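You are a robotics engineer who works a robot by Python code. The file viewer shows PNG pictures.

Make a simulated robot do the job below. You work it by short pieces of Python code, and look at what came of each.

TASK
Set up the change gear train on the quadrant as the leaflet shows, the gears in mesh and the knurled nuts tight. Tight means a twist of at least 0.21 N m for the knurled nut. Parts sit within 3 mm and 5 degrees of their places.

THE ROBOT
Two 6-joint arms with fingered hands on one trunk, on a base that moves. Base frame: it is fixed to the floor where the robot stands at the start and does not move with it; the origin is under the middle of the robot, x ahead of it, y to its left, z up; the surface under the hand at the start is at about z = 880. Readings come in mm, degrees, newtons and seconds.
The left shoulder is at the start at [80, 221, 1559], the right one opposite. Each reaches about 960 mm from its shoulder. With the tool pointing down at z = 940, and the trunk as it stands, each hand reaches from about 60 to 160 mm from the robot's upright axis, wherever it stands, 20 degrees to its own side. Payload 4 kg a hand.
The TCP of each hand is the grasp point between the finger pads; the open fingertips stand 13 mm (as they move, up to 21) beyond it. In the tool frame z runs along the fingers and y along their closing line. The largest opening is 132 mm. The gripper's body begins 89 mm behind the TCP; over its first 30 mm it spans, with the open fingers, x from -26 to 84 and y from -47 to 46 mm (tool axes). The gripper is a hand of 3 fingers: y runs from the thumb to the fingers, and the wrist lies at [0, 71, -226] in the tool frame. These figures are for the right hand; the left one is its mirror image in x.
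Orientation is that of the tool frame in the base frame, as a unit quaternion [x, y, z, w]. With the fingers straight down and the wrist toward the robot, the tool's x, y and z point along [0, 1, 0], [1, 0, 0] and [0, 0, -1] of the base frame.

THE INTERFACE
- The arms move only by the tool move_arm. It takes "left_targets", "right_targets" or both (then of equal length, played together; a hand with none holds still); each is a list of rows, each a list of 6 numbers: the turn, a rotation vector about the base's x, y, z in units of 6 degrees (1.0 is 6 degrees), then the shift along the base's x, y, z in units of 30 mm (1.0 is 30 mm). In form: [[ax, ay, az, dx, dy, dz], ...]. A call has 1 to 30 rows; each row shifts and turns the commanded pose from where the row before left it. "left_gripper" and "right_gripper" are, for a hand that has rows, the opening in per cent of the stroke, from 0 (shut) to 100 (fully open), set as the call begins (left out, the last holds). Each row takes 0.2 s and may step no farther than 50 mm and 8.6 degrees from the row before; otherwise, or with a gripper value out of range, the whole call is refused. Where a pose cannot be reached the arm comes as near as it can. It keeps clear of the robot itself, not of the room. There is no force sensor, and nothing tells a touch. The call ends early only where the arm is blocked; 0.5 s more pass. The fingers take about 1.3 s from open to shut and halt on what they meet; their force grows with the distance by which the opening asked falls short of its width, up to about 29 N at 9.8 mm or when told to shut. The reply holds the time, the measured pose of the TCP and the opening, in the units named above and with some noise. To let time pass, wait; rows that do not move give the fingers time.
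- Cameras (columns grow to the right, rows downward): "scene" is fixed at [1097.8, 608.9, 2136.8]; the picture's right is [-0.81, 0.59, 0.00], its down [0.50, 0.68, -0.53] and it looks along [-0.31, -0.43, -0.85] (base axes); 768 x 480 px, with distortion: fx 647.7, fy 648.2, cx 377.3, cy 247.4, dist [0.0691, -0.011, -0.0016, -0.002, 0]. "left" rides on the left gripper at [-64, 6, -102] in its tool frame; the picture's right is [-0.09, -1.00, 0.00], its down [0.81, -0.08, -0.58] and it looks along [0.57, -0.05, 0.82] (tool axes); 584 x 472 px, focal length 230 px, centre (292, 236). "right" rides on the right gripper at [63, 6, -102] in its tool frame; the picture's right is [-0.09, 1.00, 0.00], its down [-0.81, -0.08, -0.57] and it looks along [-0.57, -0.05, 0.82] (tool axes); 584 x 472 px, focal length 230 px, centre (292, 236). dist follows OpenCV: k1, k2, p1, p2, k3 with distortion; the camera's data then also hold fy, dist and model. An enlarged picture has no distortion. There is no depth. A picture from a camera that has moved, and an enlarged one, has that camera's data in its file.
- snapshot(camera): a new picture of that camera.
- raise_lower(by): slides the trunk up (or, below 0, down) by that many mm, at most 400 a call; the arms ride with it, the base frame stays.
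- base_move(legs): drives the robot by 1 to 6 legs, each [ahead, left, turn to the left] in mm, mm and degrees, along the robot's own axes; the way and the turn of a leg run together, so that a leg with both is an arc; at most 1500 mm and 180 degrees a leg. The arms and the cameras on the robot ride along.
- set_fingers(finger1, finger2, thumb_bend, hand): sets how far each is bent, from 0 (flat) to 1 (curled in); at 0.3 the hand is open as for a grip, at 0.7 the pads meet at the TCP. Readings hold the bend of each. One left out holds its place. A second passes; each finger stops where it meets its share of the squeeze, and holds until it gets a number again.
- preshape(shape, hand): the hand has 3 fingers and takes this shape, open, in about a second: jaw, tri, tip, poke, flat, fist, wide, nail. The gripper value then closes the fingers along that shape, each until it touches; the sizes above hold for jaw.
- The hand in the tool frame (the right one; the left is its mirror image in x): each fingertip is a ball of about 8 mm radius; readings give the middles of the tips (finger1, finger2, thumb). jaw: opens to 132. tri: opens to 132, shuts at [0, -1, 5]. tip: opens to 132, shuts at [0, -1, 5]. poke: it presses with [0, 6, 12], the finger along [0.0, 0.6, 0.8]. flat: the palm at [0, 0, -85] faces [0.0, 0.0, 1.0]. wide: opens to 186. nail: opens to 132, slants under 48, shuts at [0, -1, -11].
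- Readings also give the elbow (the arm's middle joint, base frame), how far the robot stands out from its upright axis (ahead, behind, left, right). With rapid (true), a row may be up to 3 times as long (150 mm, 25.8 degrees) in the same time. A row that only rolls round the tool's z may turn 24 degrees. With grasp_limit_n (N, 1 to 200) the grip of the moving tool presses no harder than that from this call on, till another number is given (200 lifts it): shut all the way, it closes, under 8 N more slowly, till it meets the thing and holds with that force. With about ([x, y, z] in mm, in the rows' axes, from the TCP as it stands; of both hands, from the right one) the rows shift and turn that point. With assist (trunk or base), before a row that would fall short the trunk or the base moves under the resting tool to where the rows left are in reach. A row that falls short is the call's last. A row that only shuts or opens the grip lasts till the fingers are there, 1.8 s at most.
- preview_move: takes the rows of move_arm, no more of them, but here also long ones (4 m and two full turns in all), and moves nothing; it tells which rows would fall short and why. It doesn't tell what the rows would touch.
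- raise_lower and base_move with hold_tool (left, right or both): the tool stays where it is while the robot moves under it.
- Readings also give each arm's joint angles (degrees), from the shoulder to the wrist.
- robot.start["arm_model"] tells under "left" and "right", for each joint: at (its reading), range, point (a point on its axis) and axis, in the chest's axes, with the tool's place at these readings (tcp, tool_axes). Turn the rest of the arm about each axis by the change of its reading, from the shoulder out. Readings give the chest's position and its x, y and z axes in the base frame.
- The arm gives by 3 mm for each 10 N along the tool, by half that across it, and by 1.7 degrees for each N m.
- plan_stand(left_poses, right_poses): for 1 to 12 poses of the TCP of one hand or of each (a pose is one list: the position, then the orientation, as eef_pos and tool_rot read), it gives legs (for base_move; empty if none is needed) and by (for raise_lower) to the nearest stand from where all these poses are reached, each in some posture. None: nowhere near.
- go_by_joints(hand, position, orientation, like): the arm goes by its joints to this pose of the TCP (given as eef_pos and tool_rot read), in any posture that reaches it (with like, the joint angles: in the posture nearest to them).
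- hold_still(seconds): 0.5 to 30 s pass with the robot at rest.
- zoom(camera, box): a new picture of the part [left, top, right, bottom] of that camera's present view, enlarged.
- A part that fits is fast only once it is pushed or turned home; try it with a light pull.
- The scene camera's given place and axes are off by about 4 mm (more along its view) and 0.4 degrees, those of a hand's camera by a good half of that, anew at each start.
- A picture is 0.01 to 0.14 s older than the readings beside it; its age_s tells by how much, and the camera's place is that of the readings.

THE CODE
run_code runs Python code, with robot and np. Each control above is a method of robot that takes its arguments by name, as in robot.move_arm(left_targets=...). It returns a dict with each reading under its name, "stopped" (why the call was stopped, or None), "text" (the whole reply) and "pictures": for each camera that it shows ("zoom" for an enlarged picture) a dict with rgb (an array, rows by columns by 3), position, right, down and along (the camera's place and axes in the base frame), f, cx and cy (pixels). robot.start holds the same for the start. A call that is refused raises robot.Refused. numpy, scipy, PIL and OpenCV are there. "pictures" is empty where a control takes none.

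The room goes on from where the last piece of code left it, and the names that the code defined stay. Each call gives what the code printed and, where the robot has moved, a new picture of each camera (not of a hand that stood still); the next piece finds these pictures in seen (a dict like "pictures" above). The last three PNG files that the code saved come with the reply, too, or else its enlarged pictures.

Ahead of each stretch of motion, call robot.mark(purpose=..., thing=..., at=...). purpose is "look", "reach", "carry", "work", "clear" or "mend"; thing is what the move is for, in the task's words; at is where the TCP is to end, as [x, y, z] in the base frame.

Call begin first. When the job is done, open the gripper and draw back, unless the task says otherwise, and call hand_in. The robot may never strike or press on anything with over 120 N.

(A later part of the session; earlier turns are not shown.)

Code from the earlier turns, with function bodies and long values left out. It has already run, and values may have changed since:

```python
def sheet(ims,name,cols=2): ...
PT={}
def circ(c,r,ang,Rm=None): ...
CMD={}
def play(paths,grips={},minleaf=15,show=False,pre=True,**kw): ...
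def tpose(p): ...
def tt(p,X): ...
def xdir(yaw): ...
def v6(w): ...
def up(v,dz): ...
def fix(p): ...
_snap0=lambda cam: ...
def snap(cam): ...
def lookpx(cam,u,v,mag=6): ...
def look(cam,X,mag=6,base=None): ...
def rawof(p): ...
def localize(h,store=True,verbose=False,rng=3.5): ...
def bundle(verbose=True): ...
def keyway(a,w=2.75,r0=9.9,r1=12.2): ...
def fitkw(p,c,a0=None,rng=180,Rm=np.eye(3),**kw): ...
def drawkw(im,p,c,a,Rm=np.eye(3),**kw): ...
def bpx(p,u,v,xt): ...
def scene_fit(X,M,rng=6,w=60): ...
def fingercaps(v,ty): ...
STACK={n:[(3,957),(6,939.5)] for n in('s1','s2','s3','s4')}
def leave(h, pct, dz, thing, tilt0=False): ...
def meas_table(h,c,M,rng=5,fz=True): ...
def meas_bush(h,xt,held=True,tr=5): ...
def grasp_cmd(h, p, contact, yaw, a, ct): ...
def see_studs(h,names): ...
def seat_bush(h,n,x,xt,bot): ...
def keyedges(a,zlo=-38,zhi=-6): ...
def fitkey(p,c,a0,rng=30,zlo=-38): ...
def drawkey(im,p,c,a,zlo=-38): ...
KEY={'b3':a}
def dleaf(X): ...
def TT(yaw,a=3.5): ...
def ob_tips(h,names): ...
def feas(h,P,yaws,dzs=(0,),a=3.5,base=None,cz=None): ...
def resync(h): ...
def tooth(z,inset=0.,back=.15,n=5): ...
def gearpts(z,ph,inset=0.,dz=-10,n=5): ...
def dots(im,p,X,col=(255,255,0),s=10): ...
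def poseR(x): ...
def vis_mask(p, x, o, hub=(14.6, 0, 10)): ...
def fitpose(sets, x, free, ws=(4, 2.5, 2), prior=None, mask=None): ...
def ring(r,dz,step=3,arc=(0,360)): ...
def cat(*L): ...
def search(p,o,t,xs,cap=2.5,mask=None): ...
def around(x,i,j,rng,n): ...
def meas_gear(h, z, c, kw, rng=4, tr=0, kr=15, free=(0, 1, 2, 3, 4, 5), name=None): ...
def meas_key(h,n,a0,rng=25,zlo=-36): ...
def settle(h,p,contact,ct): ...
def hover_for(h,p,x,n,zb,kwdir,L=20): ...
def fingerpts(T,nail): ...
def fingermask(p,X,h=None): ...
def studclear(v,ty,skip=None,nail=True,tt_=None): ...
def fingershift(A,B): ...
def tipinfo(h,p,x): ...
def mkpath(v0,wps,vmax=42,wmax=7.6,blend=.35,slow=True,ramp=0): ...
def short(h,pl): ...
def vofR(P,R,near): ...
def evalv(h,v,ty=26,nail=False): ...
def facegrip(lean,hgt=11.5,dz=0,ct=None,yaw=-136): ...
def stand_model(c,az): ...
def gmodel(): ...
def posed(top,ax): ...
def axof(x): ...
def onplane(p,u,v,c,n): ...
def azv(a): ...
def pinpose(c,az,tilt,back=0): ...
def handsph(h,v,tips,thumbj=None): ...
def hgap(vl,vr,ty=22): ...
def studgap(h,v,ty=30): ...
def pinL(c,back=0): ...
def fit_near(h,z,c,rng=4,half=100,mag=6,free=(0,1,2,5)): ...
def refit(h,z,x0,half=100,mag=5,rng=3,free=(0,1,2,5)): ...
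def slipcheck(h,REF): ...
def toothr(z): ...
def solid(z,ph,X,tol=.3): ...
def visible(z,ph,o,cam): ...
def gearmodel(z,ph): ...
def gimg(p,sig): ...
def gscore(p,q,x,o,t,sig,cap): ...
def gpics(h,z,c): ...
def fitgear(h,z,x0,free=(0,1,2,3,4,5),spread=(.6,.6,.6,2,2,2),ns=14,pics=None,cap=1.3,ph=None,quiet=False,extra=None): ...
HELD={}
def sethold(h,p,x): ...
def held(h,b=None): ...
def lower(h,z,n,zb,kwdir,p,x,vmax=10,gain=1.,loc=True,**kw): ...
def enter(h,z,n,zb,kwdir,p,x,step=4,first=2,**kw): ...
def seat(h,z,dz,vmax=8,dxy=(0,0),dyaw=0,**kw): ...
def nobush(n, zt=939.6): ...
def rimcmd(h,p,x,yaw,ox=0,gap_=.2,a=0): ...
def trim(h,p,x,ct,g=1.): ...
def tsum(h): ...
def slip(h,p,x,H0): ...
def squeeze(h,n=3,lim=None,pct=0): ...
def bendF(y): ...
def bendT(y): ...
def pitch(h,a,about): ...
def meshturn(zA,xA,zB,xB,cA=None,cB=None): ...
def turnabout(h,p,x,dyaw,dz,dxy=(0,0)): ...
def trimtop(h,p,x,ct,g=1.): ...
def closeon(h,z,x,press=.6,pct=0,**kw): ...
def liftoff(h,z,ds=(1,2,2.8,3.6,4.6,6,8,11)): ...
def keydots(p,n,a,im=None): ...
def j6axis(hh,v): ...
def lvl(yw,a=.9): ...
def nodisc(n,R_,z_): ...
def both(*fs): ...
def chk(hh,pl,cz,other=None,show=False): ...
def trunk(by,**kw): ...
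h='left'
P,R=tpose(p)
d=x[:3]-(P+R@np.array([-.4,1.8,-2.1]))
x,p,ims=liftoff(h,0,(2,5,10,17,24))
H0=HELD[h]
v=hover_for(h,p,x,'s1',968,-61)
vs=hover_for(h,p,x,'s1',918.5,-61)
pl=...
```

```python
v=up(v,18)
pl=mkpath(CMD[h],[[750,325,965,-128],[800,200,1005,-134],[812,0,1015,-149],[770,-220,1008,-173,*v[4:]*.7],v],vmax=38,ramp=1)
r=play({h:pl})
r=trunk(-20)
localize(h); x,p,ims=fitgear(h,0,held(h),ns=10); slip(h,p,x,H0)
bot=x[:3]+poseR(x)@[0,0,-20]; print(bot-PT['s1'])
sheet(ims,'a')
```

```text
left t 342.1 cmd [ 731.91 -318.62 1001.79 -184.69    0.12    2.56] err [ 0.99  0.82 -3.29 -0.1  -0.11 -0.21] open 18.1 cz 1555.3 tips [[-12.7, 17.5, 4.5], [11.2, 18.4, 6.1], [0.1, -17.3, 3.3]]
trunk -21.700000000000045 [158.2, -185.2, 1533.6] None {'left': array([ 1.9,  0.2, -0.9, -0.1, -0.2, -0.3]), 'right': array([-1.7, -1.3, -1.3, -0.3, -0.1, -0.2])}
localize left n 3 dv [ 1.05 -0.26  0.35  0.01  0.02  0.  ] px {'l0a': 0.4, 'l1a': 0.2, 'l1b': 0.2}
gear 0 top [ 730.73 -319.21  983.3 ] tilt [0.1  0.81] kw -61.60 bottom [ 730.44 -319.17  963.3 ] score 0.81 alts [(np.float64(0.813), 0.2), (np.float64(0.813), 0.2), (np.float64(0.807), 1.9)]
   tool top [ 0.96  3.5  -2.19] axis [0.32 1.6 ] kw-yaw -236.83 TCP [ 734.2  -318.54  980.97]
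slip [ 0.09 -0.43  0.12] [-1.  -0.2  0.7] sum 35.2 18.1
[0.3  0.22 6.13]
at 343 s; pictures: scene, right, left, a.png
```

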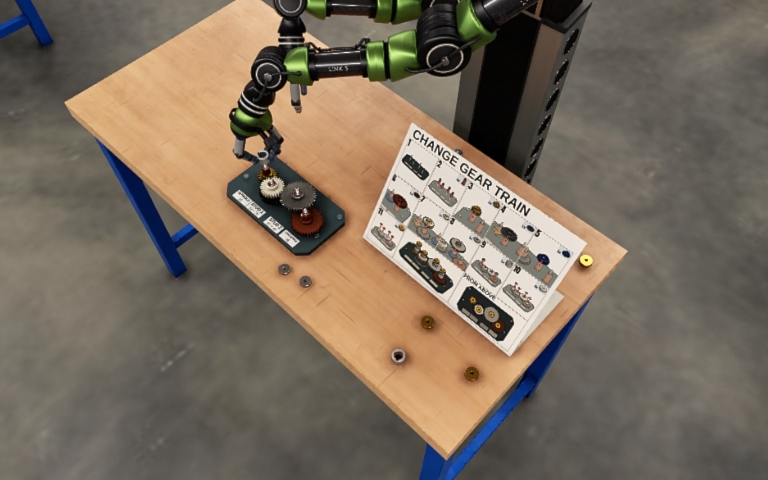

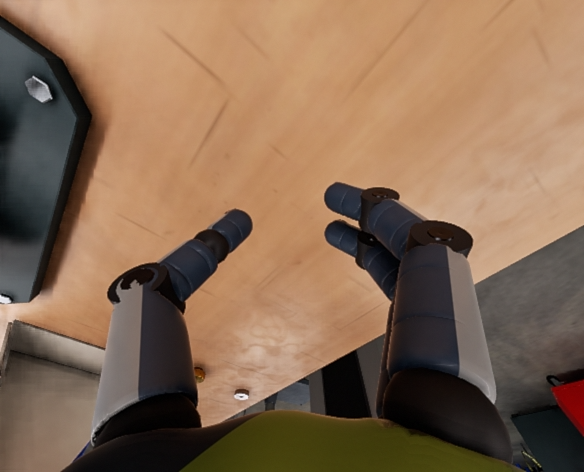

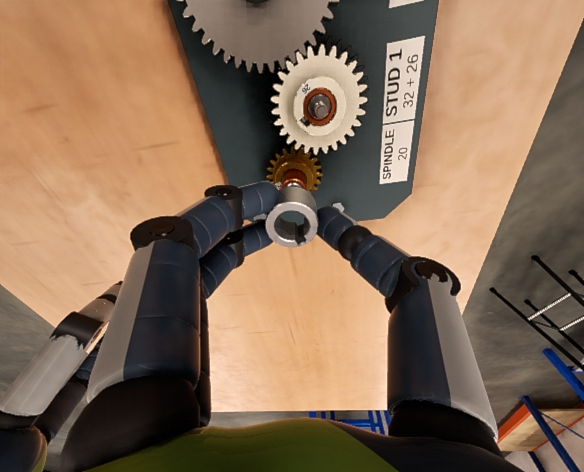

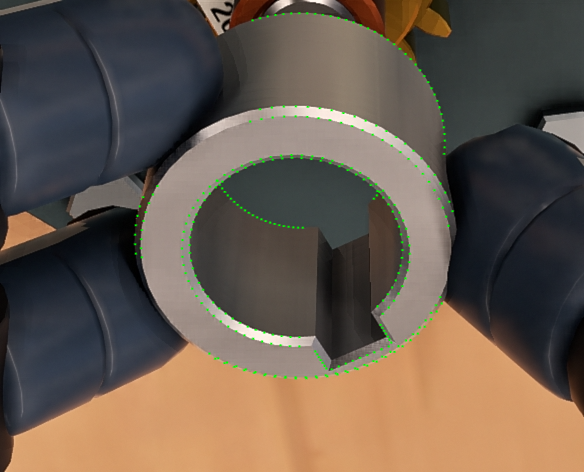

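```python
sethold(h,p,x); H0=HELD[h]
x,p,ims=lower(h,0,'s1',942.5,-61,p,x,vmax=8,extra=nobush('s1')); slip(h,p,x,H0)
im=dots(ims[0],p,circ(PT['s1'],2.05,np.arange(0,360,15)),(255,0,0))
sheet([im],'a')
```

```text
left t 344.4 cmd [ 731.35 -318.77  961.04 -184.09    0.01    1.75] err [ 1.75  0.07 -1.24 -0.04 -0.11 -0.12] open 18.1 cz 1533.6 tips [[-12.7, 17.5, 4.5], [11.2, 18.4, 6.1], [0.1, -17.3, 3.3]]
localize left n 3 dv [ 0.47 -0.24 -1.52  0.03  0.01  0.02] px {'l0a': 0.2, 'l1a': 0.3, 'l1b': 0.0}
gear 0 top [ 730.46 -319.21  961.73] tilt [0.02 0.13] kw -60.89 bottom [ 730.41 -319.21  941.73] score 0.84 alts [(np.float64(0.835), 2.0), (np.float64(0.834), 1.3), (np.float64(0.834), 1.3)]
   tool top [ 0.84  3.53 -2.43] axis [0.32 1.56] kw-yaw -236.70 TCP [ 733.96 -318.64  959.19]
offset bottom [0.27 0.19] top [0.31 0.18] z 941.7
slip [-0.12  0.03 -0.24] [-0.03  0.   -0.13] sum 35.2 18.1
at 344 s; pictures: scene, left, a.png
```

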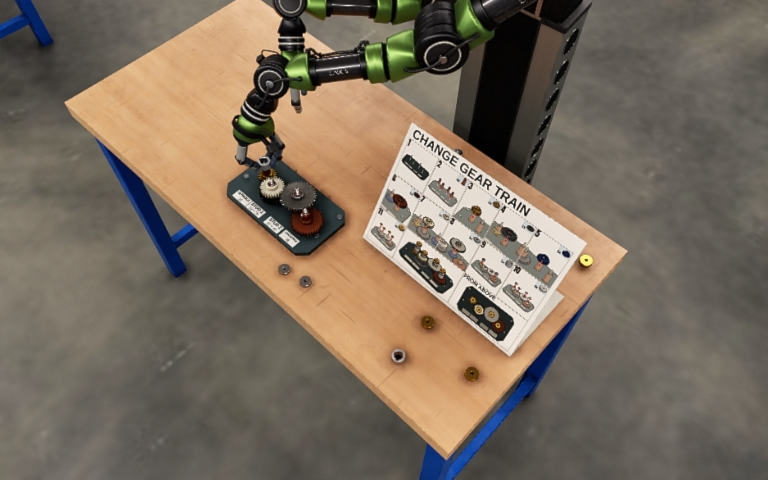

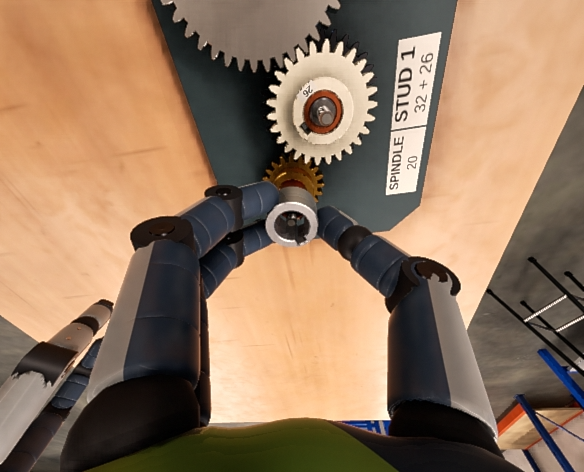

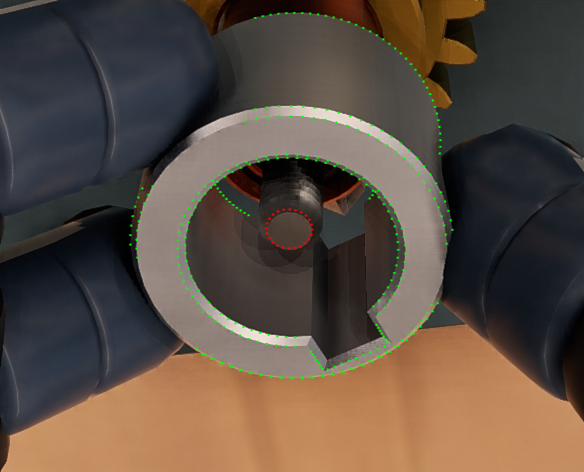

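```python
sethold(h,p,x); H0=HELD[h]
x,p,ims=enter(h,0,'s1',931,-61,p,x,step=3.5,first=1.5,extra=nobush('s1')); slip(h,p,x,H0)
sheet(ims,'a')
```

```text
left t 345.7 cmd [ 731.05 -318.96  950.32 -184.2    -0.01    1.62] err [ 1.25  0.66 -1.12  0.06 -0.09  0.01] open 19.9 cz 1533.6 tips [[-11.4, 16.3, 3.9], [12.2, 16.9, 4.6], [-0.4, -18.4, 4.0]]
localize left n 3 dv [ 0.27 -0.67 -1.31  0.03  0.01  0.01] px {'l0a': 0.1, 'l1a': 0.3, 'l1b': 0.2}
gear 0 top [ 731.3  -319.77  952.02] tilt [0.28 1.77] kw -61.05 bottom [ 730.69 -319.67  932.03] score 0.90 alts [(np.float64(0.903), 0.0), (np.float64(0.903), 0.0), (np.float64(0.903), 0.1)]
   tool top [ 0.9   2.41 -2.98] axis [ 0.37 -0.1 ] kw-yaw -236.88 TCP [ 733.68 -319.05  948.96]
offset bottom [ 0.54 -0.28] top [ 1.16 -0.38] z 932.0
slip [ 0.07 -1.12 -0.55] [-1.67 -0.05  0.17] sum 35.0 19.9
at 346 s; pictures: scene, left, a.png
```

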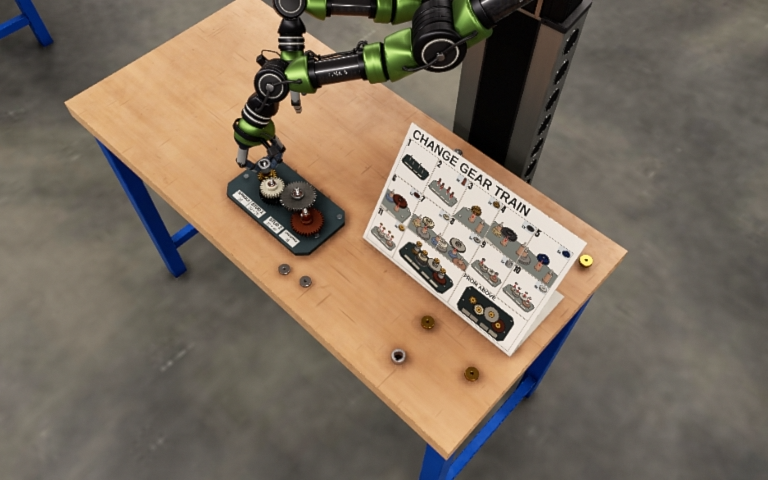

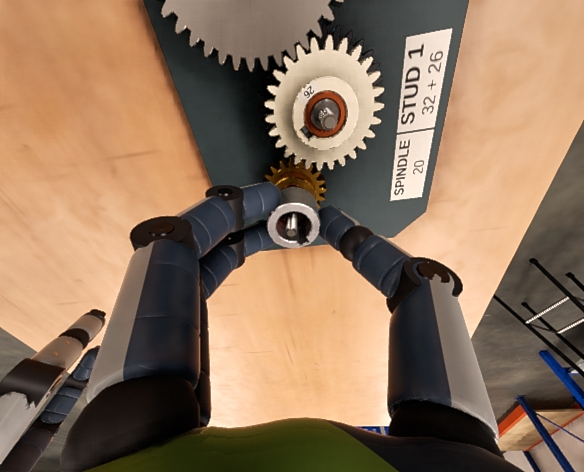

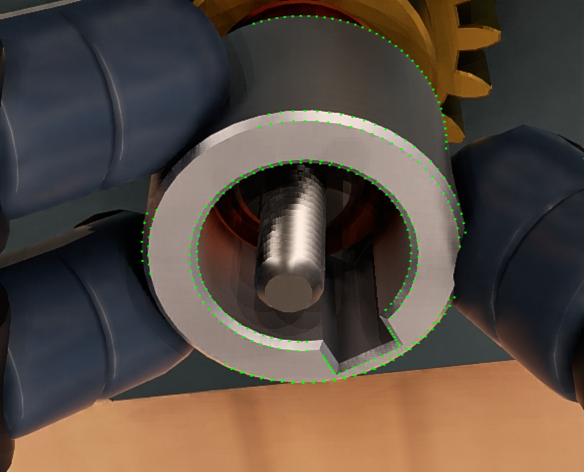

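```python
sethold(h,p,x); H0=HELD[h]
v=hover_for(h,p,x,'s1',918.0,-61); w=v.copy(); w[2]=CMD[h][2]-2
r=play({h:np.r_[[w],mkpath(w,[v],vmax=4,slow=False)]},pre=False)
localize(h); x,p,ims=fitgear(h,0,held(h),ns=8,extra=nobush('s1')); slip(h,p,x,H0); print(x[:3]-PT['s1'])
sheet(ims,'a')
```

```text
left t 346.9 cmd [ 729.98 -318.59  936.37 -184.15   -0.29   -0.15] err [ 1.82 -1.21  0.33 -0.06 -0.12 -0.08] open 20.0 cz 1533.6 tips [[-11.4, 16.3, 3.9], [12.2, 16.9, 4.6], [-0.4, -18.4, 4.0]]
localize left n 3 dv [-0.54 -1.15 -0.08  0.02 -0.01 -0.02] px {'l0a': 0.1, 'l1a': 0.2, 'l1b': 0.2}
gear 0 top [ 730.59 -320.19  938.37] tilt [ 0.14 -0.35] kw -59.48 bottom [ 730.71 -320.14  918.37] score 0.93 alts [(np.float64(0.929), 0.0), (np.float64(0.929), 0.0), (np.float64(0.929), 0.0)]
   tool top [ 0.75  2.46 -3.15] axis [0.62 0.14] kw-yaw -235.22 TCP [ 733.11 -319.65  935.22]
slip [-0.15  0.05 -0.17] [ 0.25 -0.25 -1.65] sum 35.0 20.0
[  0.44  -0.8  -18.8 ]
at 347 s; pictures: scene, left, a.png
```

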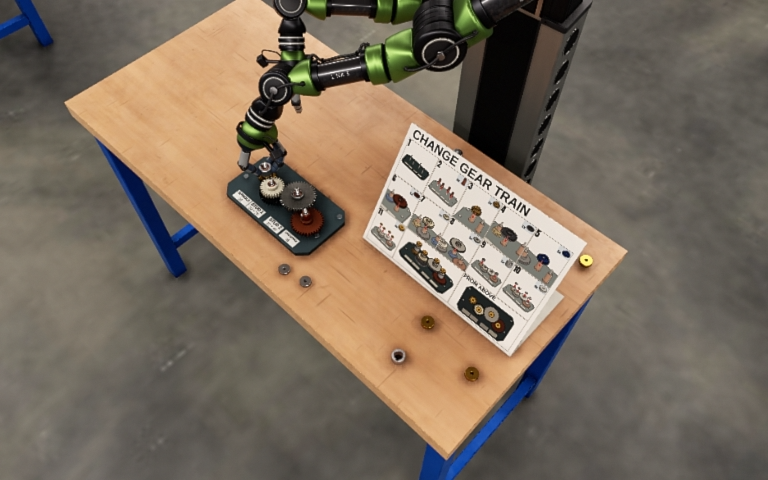

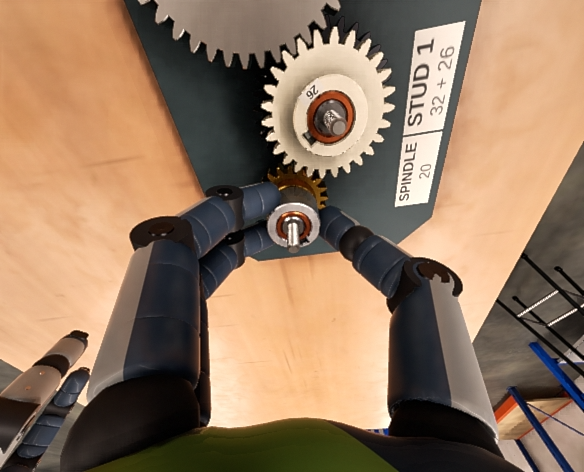

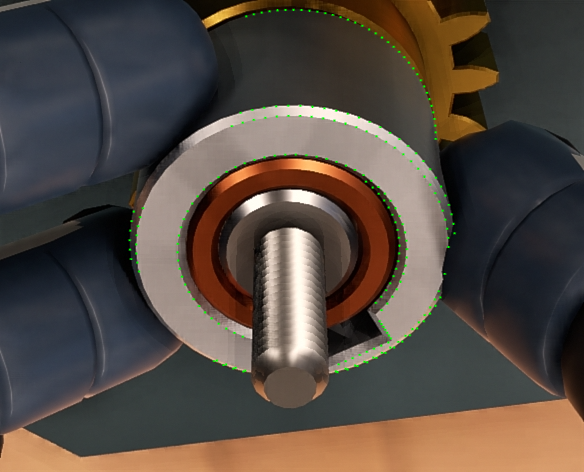

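```python
STACK['s1']+=[(14,938.6)]
for cz in (1560,1552,1545):
    print(cz)
    for yw in (-92,-98,-104,-110): print('  ',yw,[o[:2] for o in chk('left',[np.array([755.2,225.8,z_,yw,0,0]) for z_ in (899,935,990)],cz)])
for cz in (1587,1578):
    for yw in (-135,-140,-145,-150,-155): print(cz,yw,[o[:2] for o in chk('left',[np.r_[PT['s4'][:2],z_,yw,0,0] for z_ in (940,960,990)],cz)],[o[:2] for o in chk('left',[np.r_[PT['s4'][:2],942,yw,-2.5*xdir(yw)[:2]*s_] for s_ in (1,-1)],cz)])
```

```text
1560
   -92 [(None, None), (31, 54), (36, 41)]
   -98 [(None, None), (36, 42), (39, 35)]
   -104 [(20, 58), (40, 32), (42, 30)]
   -110 [(27, 39), (43, 24), (45, 25)]
1552
   -92 [(None, None), (35, 42), (34, 33)]
   -98 [(18, 61), (39, 32), (37, 27)]
   -104 [(27, 39), (42, 22), (40, 22)]
   -110 [(32, 25), (45, 15), (44, 18)]
1545
   -92 [(12, 76), (37, 33), (33, 26)]
   -98 [(25, 42), (41, 24), (36, 20)]
   -104 [(31, 26), (44, 15), (39, 16)]
   -110 [(35, 15), (47, 8), (42, 12)]
1587 -135 [(36, 46), (43, 46), (40, 51)] [(36, 47), (37, 44)]
1587 -140 [(39, 40), (46, 41), (43, 48)] [(39, 42), (40, 38)]
1587 -145 [(42, 35), (48, 38), (46, 45)] [(41, 38), (43, 33)]
1587 -150 [(44, 31), (50, 35), (48, 43)] [(43, 34), (46, 30)]
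1587 -155 [(46, 29), (52, 33), (51, 41)] [(45, 31), (48, 27)]
1578 -135 [(39, 37), (44, 39), (39, 45)] [(40, 38), (40, 36)]
1578 -140 [(42, 31), (46, 34), (42, 42)] [(42, 34), (43, 30)]
1578 -145 [(45, 27), (49, 31), (44, 39)] [(44, 30), (46, 26)]
1578 -150 [(47, 24), (52, 28), (47, 37)] [(46, 27), (49, 23)]
1578 -155 [(49, 22), (54, 26), (50, 35)] [(48, 24), (51, 21)]
at 347 s; pictures: none, as the robot has not moved
```

```python
v1=up(CMD[h],42); v1[4:]=0
robot.mark(purpose='clear',thing='spacer',at=[float(a) for a in up(v1,23)[:3]])
r=play({h:np.r_[[CMD[h]]*2,mkpath(CMD[h],[v1],vmax=22,slow=False)]},{h:27},pre=False)
r=trunk(23)
robot.mark(purpose='reach',thing='spacer',at=[755.2,225.8,900.])
pl=mkpath(CMD[h],[[772,-215,1008,-168],[812,0,1010,-136],[785,170,985,-108],[755.2,225.8,934,-101]],vmax=42); short(h,pl)
r=play({h:pl})
x,p,ims=fitgear(h,0,[755.2,225.8,900,0,0,35],ns=14,spread=(2,2,1,1,1,3),free=(0,1,2,5)); sheet(ims,'a')
```

```text
left t 349.2 cmd [ 729.98 -318.59  978.37 -184.15    0.      0.  ] err [ 2.92  2.09 -1.57 -0.15 -0.16  0.01] open 35.6 cz 1533.6 tips [[-12.3, 25.5, 4.5], [12.9, 25.8, 4.7], [-0.4, -26.5, 4.4]]
trunk 24.0 [160.0, -185.4, 1557.6] None {'left': array([ 1.1,  1.5, -1.3, -0.1, -0.2,  0. ]), 'right': array([-2.8, -1.7, -1.3, -0.3,  0.1, -0.1])}
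15 rows; min margin 36 min leaf 34 gap 105
left t 354.1 cmd [ 755.2  225.8  934.  -101.     0.     0. ] err [ 0.3   1.8  -3.8  -0.36  0.22 -0.14] open 35.6 cz 1557.2 tips [[-12.3, 25.5, 4.5], [12.9, 25.8, 4.7], [-0.4, -26.5, 4.4]]
gear 0 top [755.36 225.37 899.77] tilt [0. 0.] kw 34.68 bottom [755.36 225.37 879.77] score 0.94 alts [(np.float64(0.936), 0.0), (np.float64(0.936), 0.0), (np.float64(0.936), 0.0)]
   tool top [-0.41  2.37 31.19] axis [ 0.21 -0.23] kw-yaw 135.91 TCP [756.08 227.52 930.96]
at 354 s; pictures: scene, right, left, a.png
```

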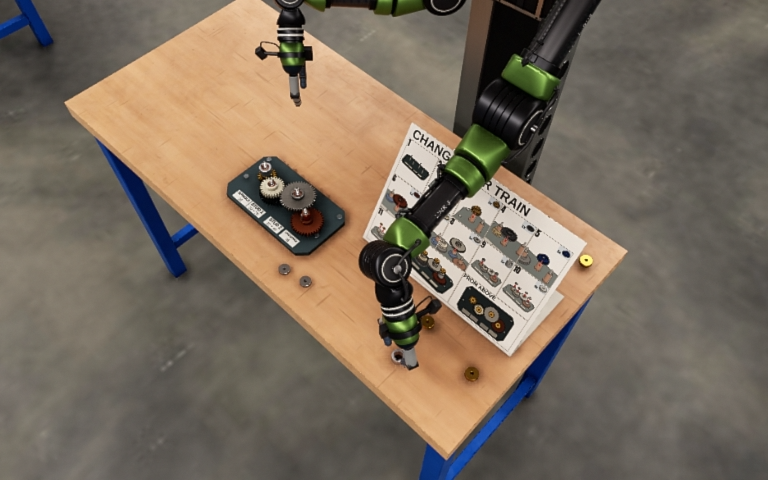

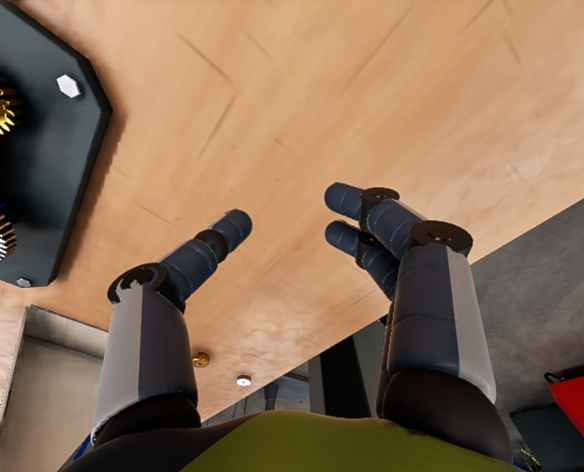

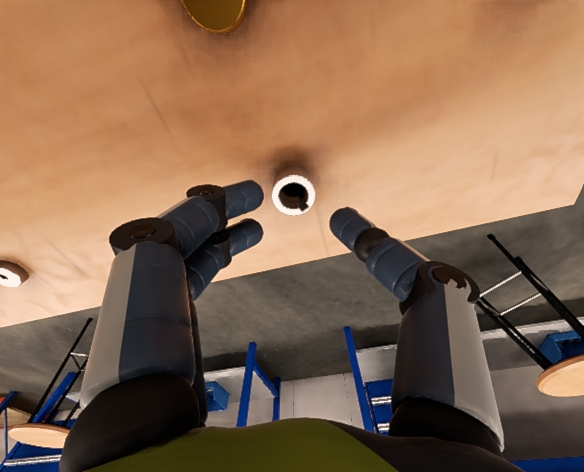

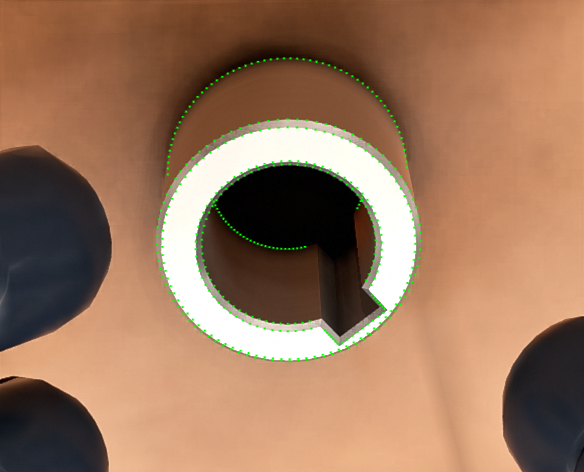

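```python
v=grasp_cmd(h,p,x[:3],-101,0,[0,2.2,-.6]); v[2]-=1.0; v[:2]-=[1.2,0]
r=play({h:mkpath(CMD[h],[v],vmax=13)},pre=True)
x,p,ims=fitgear(h,0,x,ns=8,free=(0,1,2,5)); tipinfo(h,p,x); sheet(ims,'a')
```

```text
left t 355.9 cmd [ 753.7   225.81  901.2  -101.      0.     -0.  ] err [ 1.9   1.09 -2.7  -0.36  0.1  -0.13] open 35.6 cz 1557.2 tips [[-12.3, 25.5, 4.5], [12.9, 25.8, 4.7], [-0.4, -26.5, 4.4]]
gear 0 top [754.9  225.12 900.04] tilt [0. 0.] kw 34.86 bottom [754.9  225.12 880.04] score 0.96 alts [(np.float64(0.96), 0.0), (np.float64(0.96), 0.0), (np.float64(0.96), 0.1)]
   tool top [ 0.1   2.08 -1.16] axis [ 0.15 -0.12] kw-yaw 136.23 TCP [755.22 227.19 898.88]
tips below top [5.7 5.9 5.5] radius [26.5 26.9 28.6]
at 356 s; pictures: scene, left, a.png
```

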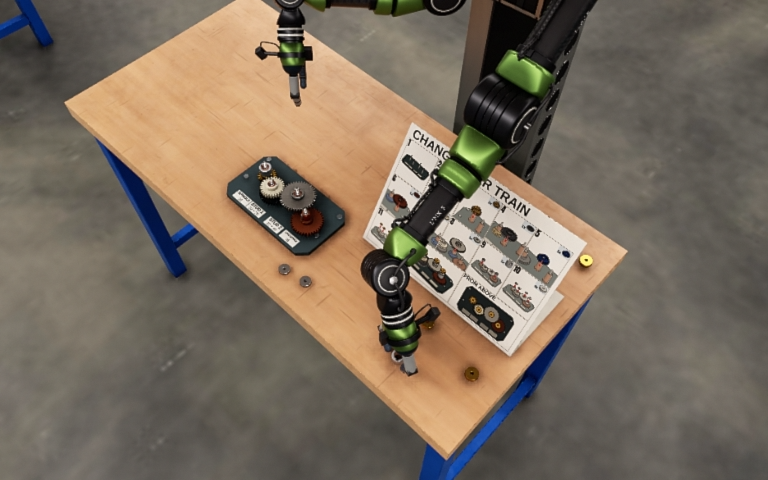

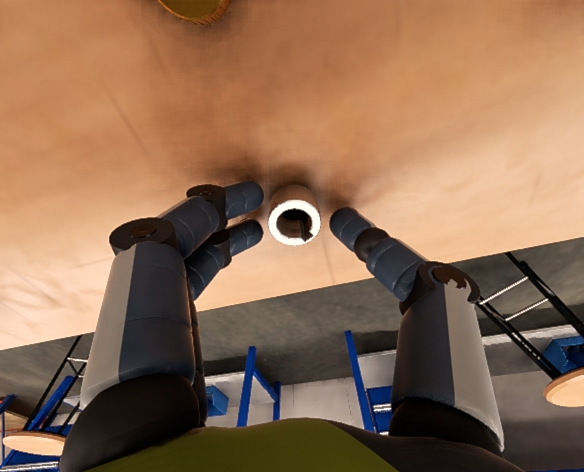

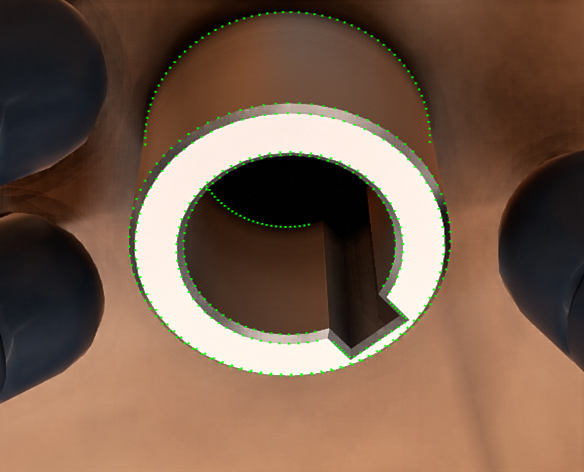

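```python
r=play({h:np.array([CMD[h]]*4)},{h:0},pre=False,grasp_limit_n=15); print(tsum(h))
x,p,ims=fitgear(h,0,x,ns=8); tipinfo(h,p,x); sethold(h,p,x); sheet(ims,'a')
```

```text
left t 357.9 cmd [ 753.7   225.81  901.2  -101.      0.     -0.  ] err [ 1.9   1.09 -2.7  -0.36  0.1  -0.13] open 21.3 cz 1557.2 tips [[-12.5, 19.0, 4.7], [12.9, 18.4, 4.6], [0.4, -16.8, 4.7]]
35.5
gear 0 top [753.87 223.63 900.76] tilt [ 1.86 -0.64] kw 36.98 bottom [754.1  224.27 880.77] score 0.98 alts [(np.float64(0.979), 0.0), (np.float64(0.979), 0.0), (np.float64(0.979), 0.0)]
   tool top [-0.51  3.74 -1.89] axis [-0.11  1.83] kw-yaw 138.35 TCP [755.12 227.2  898.88]
tips below top [6.1 6.  7.2] radius [19.6 20.  20.3]
at 358 s; pictures: scene, left, a.png
```

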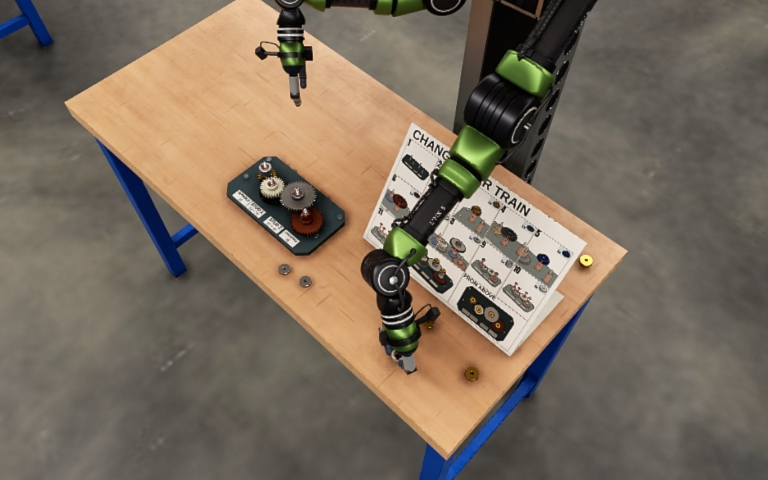

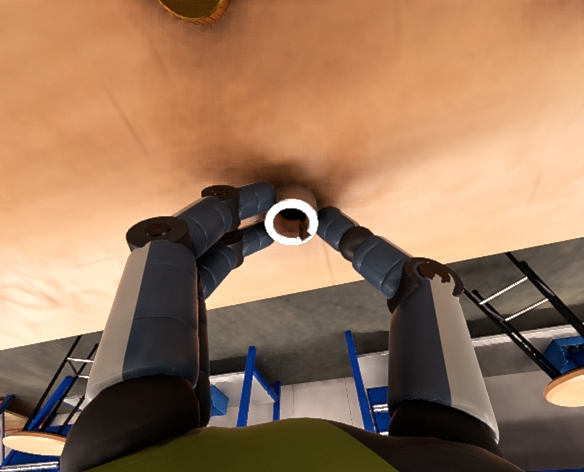

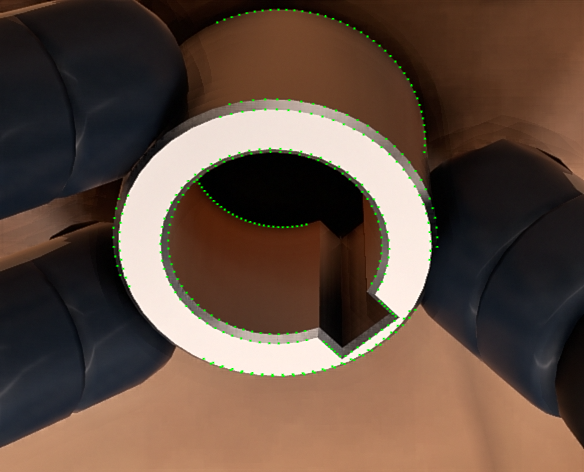

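```python
H0=HELD[h]
robot.mark(purpose='carry',thing='spacer',at=[float(PT['s4'][0]),float(PT['s4'][1]),944.])
r=trunk(29)
x,p,ims=fitgear(h,0,held(h),ns=10,spread=(1,1,2,2,2,1)); slip(h,p,x,H0)
assert x[2]>920 and abs(tt(p,x[:3])[2]-H0[0][2])<1
sethold(h,p,x); H0=HELD[h]
v=hover_for(h,p,x,'s4',966,KEY['s4'])
pl=mkpath(CMD[h],[[775,170,975,-108],[790,0,995,-129,*v[4:]*.7],v],vmax=38,ramp=1); short(h,pl)
r=play({h:pl})
localize(h); x,p,ims=fitgear(h,0,held(h),ns=10); slip(h,p,x,H0)
bot=x[:3]+poseR(x)@[0,0,-20]; print(bot-PT['s4'])
sheet(ims,'a')
```

```text
trunk 28.299999999999955 [160.3, -183.3, 1585.5] None {'left': array([ 2.6,  2.4, -1.6, -0.4,  0.1, -0.1]), 'right': array([-3.4, -0.5, -1.3, -0.3, -0.1, -0.1])}
gear 0 top [755.   223.73 930.89] tilt [2.49 0.  ] kw 37.61 bottom [755.  224.6 910.9] score 0.97 alts [(np.float64(0.973), 0.1), (np.float64(0.973), 0.1), (np.float64(0.973), 0.1)]
   tool top [-0.48  3.76 -2.05] axis [0.7  2.37] kw-yaw 138.95 TCP [756.22 227.33 928.85]
slip [ 0.03  0.02 -0.16] [ 0.54 -0.79 -0.61] sum 36.3 21.3
12 rows; min margin 30 min leaf 42 gap 176
left t 362.1 cmd [ 727.02 -155.52  985.16 -149.05   -1.66    1.85] err [ 1.68  2.32  0.44 -0.18  0.27 -0.13] open 21.4 cz 1586.0 tips [[-11.6, 19.5, 4.0], [12.0, 16.8, 3.6], [-0.5, -17.6, 3.2]]
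localize left n 7 dv [ 0.28  0.72  0.34 -0.04  0.03 -0.02] px {'l0a': 0.3, 'l1a': 0.3, 'l1b': 0.2, 'l2a': 0.3, 'l2b': 0.2, 'l4a': 0.2, 'l4b': 0.1}
gear 0 top [ 727.42 -154.06  988.07] tilt [0.5  0.79] kw -11.32 bottom [ 727.15 -153.88  968.07] score 0.92 alts [(np.float64(0.916), 0.0), (np.float64(0.916), 0.0), (np.float64(0.916), 0.0)]
   tool top [-0.53  3.44 -2.46] axis [1.22 1.88] kw-yaw 137.89 TCP [ 730.57 -152.82  985.48]
slip [-0.05 -0.32 -0.41] [-0.5  -0.55  1.02] sum 35.8 21.4
[ 1.03  1.56 10.89]
at 362 s; pictures: scene, right, left, a.png
```

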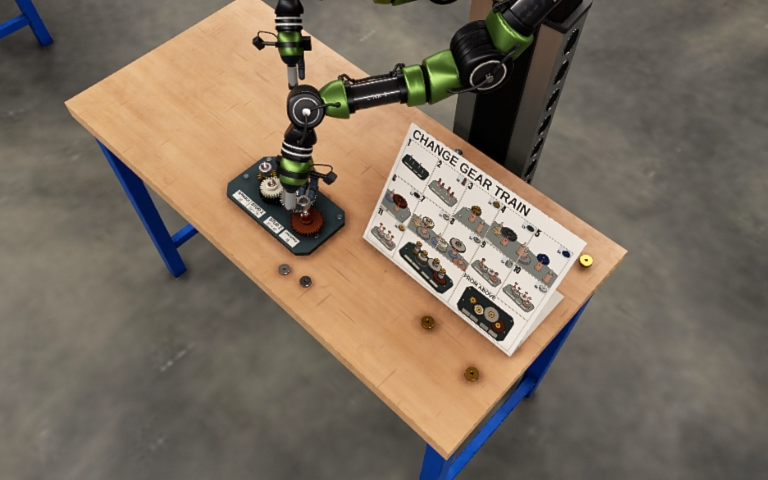

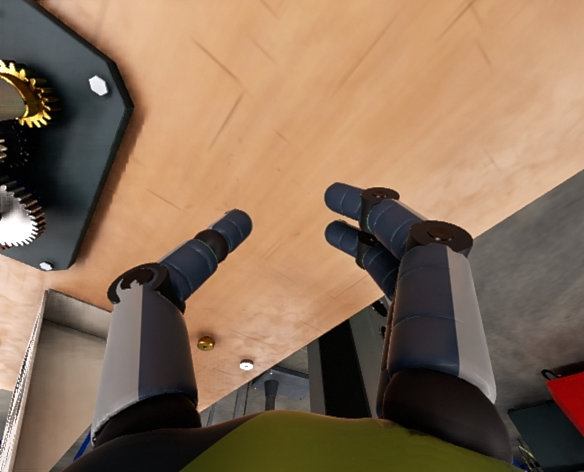

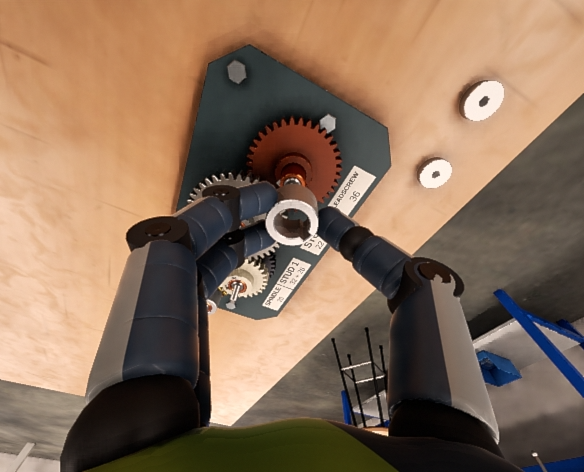

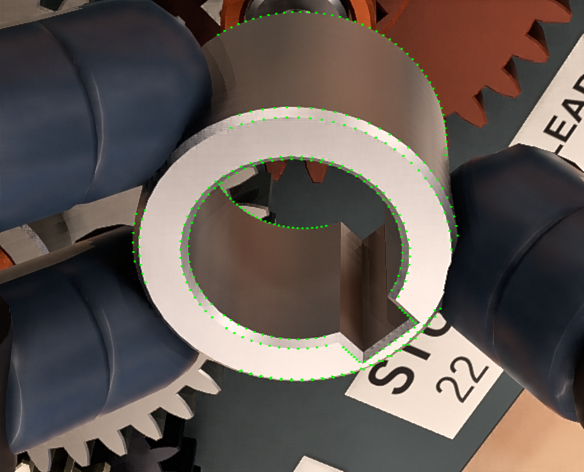

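```python
sethold(h,p,x); H0=HELD[h]
x,p,ims=lower(h,0,'s4',942.5,KEY['s4'],p,x,vmax=9,extra=nobush('s4')); slip(h,p,x,H0); tipinfo(h,p,x)
im=dots(ims[0],p,circ(PT['s4'],2.05,np.arange(0,360,15)),(255,0,0))
sheet([im],'a')
```

```text
left t 363.9 cmd [ 725.73 -156.88  959.63 -148.2    -2.18    1.03] err [-0.63  2.28 -1.63 -0.46 -0.04 -0.31] open 21.4 cz 1586.0 tips [[-11.6, 19.5, 4.0], [12.0, 16.8, 3.6], [-0.5, -17.6, 3.2]]
localize left n 6 dv [ 0.5   0.31 -0.64 -0.   -0.    0.05] px {'l1a': 0.3, 'l1b': 0.5, 'l2a': 0.2, 'l2b': 0.3, 'l4a': 0.4, 'l4b': 0.2}
gear 0 top [ 724.22 -156.11  960.82] tilt [-0.32 -0.39] kw -9.74 bottom [ 724.35 -156.22  940.82] score 0.92 alts [(np.float64(0.924), 0.1), (np.float64(0.924), 0.0), (np.float64(0.918), 1.5)]
   tool top [-0.48  3.45 -2.35] axis [1.15 1.93] kw-yaw 138.83 TCP [ 727.38 -154.82  958.38]
offset bottom [-1.77 -0.78] top [-1.9  -0.67] z 940.8
slip [0.05 0.   0.11] [ 0.07  0.1  -0.9 ] sum 35.8 21.4
tips below top [6.  5.2 6.3] radius [19.6 18.5 20.8]
at 364 s; pictures: scene, left, a.png
```

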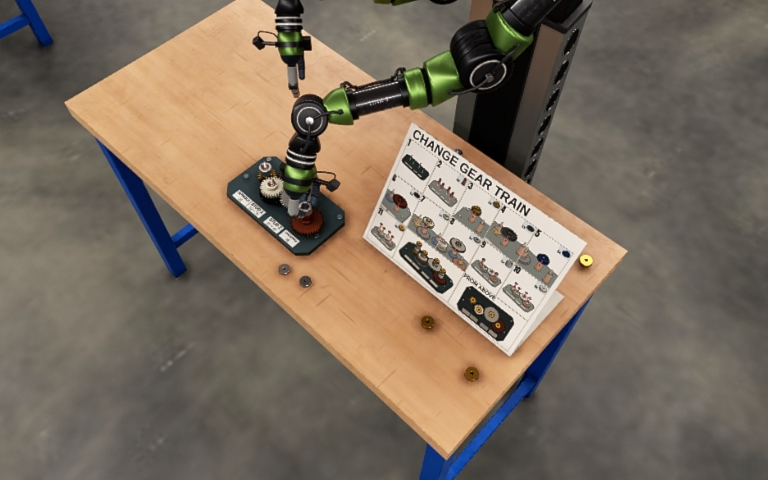

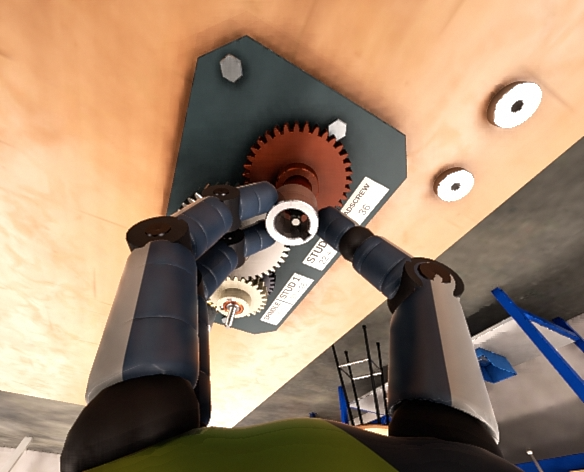

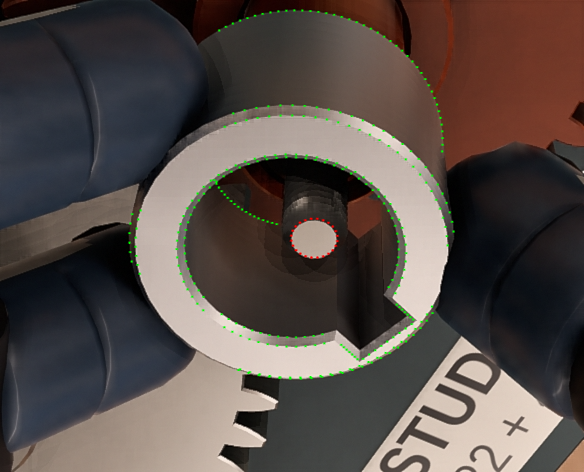

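```python
sethold(h,p,x); H0=HELD[h]
bot=x[:3]+poseR(x)@[0,0,-20]; d=PT['s4'][:2]-bot[:2]
r=play({h:np.array([CMD[h]+np.r_[d,-.3,0,0,0]])},pre=False)
localize(h); x,p,ims=fitgear(h,0,held(h),ns=8,extra=nobush('s4')); bot=x[:3]+poseR(x)@[0,0,-20]; print(bot-PT['s4'])
sheet([dots(ims[0],p,circ(PT['s4'],2.05,np.arange(0,360,15)),(255,0,0))],'a')
```

```text
left t 364.6 cmd [ 727.5  -156.09  959.33 -148.2    -2.18    1.03] err [ 1.5   1.49 -0.33 -0.46 -0.04 -0.31] open 21.4 cz 1586.0 tips [[-11.6, 19.5, 4.0], [12.0, 16.8, 3.6], [-0.5, -17.6, 3.2]]
localize left n 6 dv [ 0.63 -0.91 -0.38  0.04  0.02  0.01] px {'l1a': 0.2, 'l1b': 0.4, 'l2a': 0.2, 'l2b': 0.3, 'l4a': 0.3, 'l4b': 0.1}
gear 0 top [ 726.13 -155.84  960.98] tilt [-0.3  -0.35] kw -9.63 bottom [ 726.25 -155.94  940.98] score 0.94 alts [(np.float64(0.945), 0.0), (np.float64(0.939), 1.6), (np.float64(0.939), 1.6)]
   tool top [-0.52  3.46 -2.43] axis [1.11 1.92] kw-yaw 138.92 TCP [ 729.32 -154.57  958.45]
[  0.13  -0.5  -16.21]
at 365 s; pictures: scene, a.png
```

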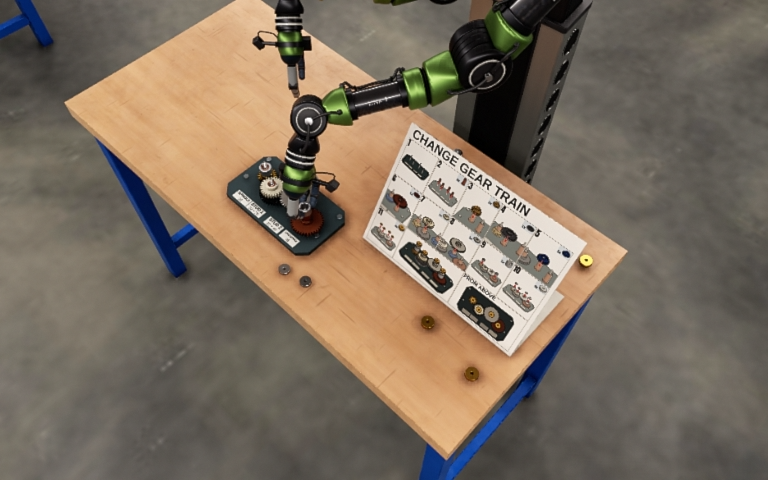

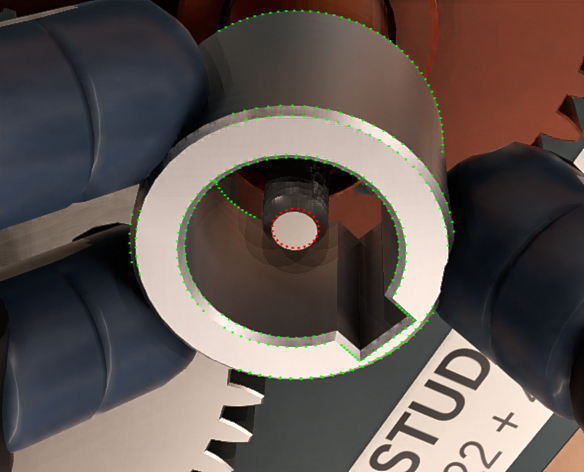

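```python
sethold(h,p,x); H0=HELD[h]
x,p,ims=seat(h,0,-14.3,vmax=3.5,dxy=(0,.4),extra=nobush('s4')); slip(h,p,x,H0); print(x[:3]-PT['s4']); tipinfo(h,p,x)
sheet(ims,'a')
```

```text
left t 366.1 cmd [ 727.5  -155.69  945.03 -148.2    -2.18    1.03] err [ 1.4   1.39 -1.33 -0.52 -0.05 -0.31] open 21.0 cz 1586.1 tips [[-13.2, 17.3, 3.9], [12.0, 16.8, 3.6], [0.1, -18.0, 4.0]]
localize left n 6 dv [ 0.71  0.33 -0.93 -0.04  0.03 -0.01] px {'l1a': 0.4, 'l1b': 0.4, 'l2a': 0.3, 'l2b': 0.2, 'l4a': 0.1, 'l4b': 0.2}
gear 0 top [ 727.17 -155.12  945.2 ] tilt [-0.97  1.88] kw -10.65 bottom [ 726.51 -155.46  925.22] score 0.95 alts [(np.float64(0.952), 0.4), (np.float64(0.952), 0.3), (np.float64(0.952), 0.4)]
   tool top [-0.4   2.72 -2.2 ] axis [ 1.79 -0.3 ] kw-yaw 137.98 TCP [ 729.67 -154.14  942.93]
slip [ 0.12 -0.74  0.23] [-2.24 -0.69  0.87] sum 35.0 21.0
[  1.05   0.31 -11.98]
tips below top [6.6 5.5 6.1] radius [19.3 18.9 20.8]
at 366 s; pictures: scene, left, a.png
```

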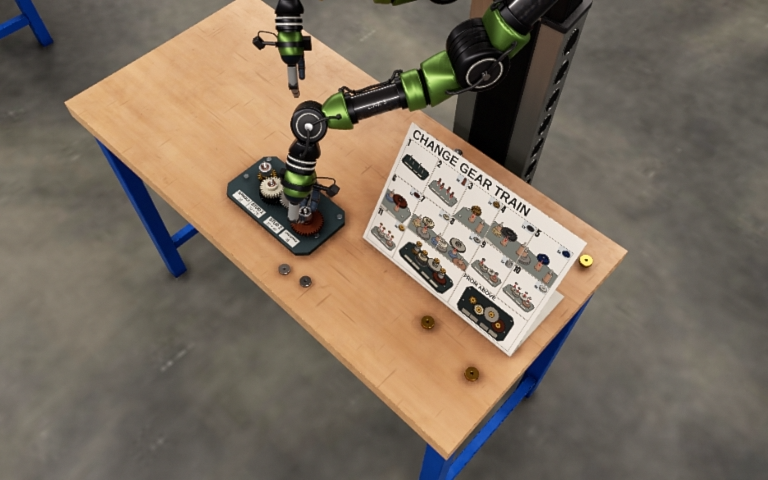

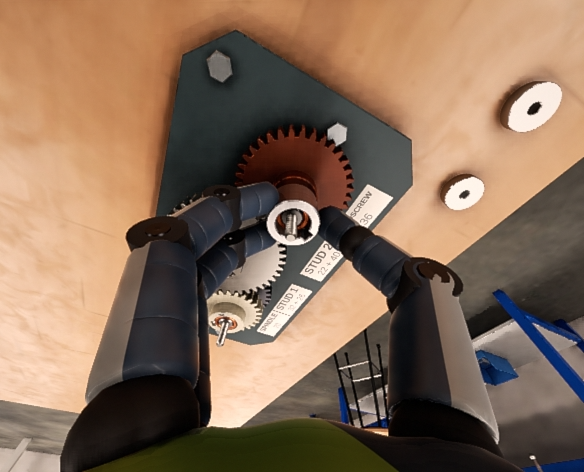

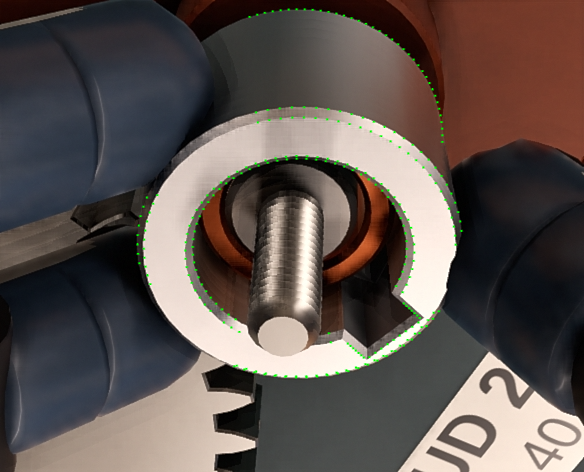

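```python
v1=up(CMD[h],38); v1[4:]=0
robot.mark(purpose='clear',thing='spacer',at=[float(a) for a in v1[:3]])
v0=up(CMD[h],1.2)
r=play({h:np.r_[[v0]*2,mkpath(v0,[v1],vmax=20,slow=False)]},{h:26},pre=False)
localize(h); x,p,ims=fitgear(h,0,np.r_[PT['s4'][:2],938.6,0,0,-10.5],ns=10,extra=nobush('s4')); print(x[:3]-PT['s4'])
sheet(ims+[look('scene',np.r_[PT['s3'][:2],935],5)['rgb']],'a')
```

```text
left t 367.4 cmd [ 727.5  -155.69  983.03 -148.2     0.      0.  ] err [ 1.5   2.29 -1.63 -0.46 -0.02 -0.51] open 33.4 cz 1586.1 tips [[-11.8, 25.0, 6.6], [12.2, 25.7, 5.1], [-0.6, -26.2, 3.4]]
localize left n 9 dv [ 0.25 -0.54 -0.23 -0.    0.02 -0.04] px {'l0a': 0.3, 'l1a': 0.3, 'l1b': 0.2, 'l2a': 0.3, 'l2b': 0.2, 'l2c': 0.1, 'l4c': 0.2, 'l4a': 0.2, 'l4b': 0.2}
gear 0 top [ 726.47 -154.98  938.88] tilt [ 0.08 -0.07] kw -10.68 bottom [ 726.49 -154.95  918.88] score 0.94 alts [(np.float64(0.937), 0.2), (np.float64(0.937), 0.2), (np.float64(0.937), 0.1)]
   tool top [-0.35  4.13 42.35] axis [ 0.33 -0.09] kw-yaw 137.91 TCP [ 729.94 -153.01  981.24]
[  0.35   0.46 -18.31]
at 367 s; pictures: scene, left, a.png
```

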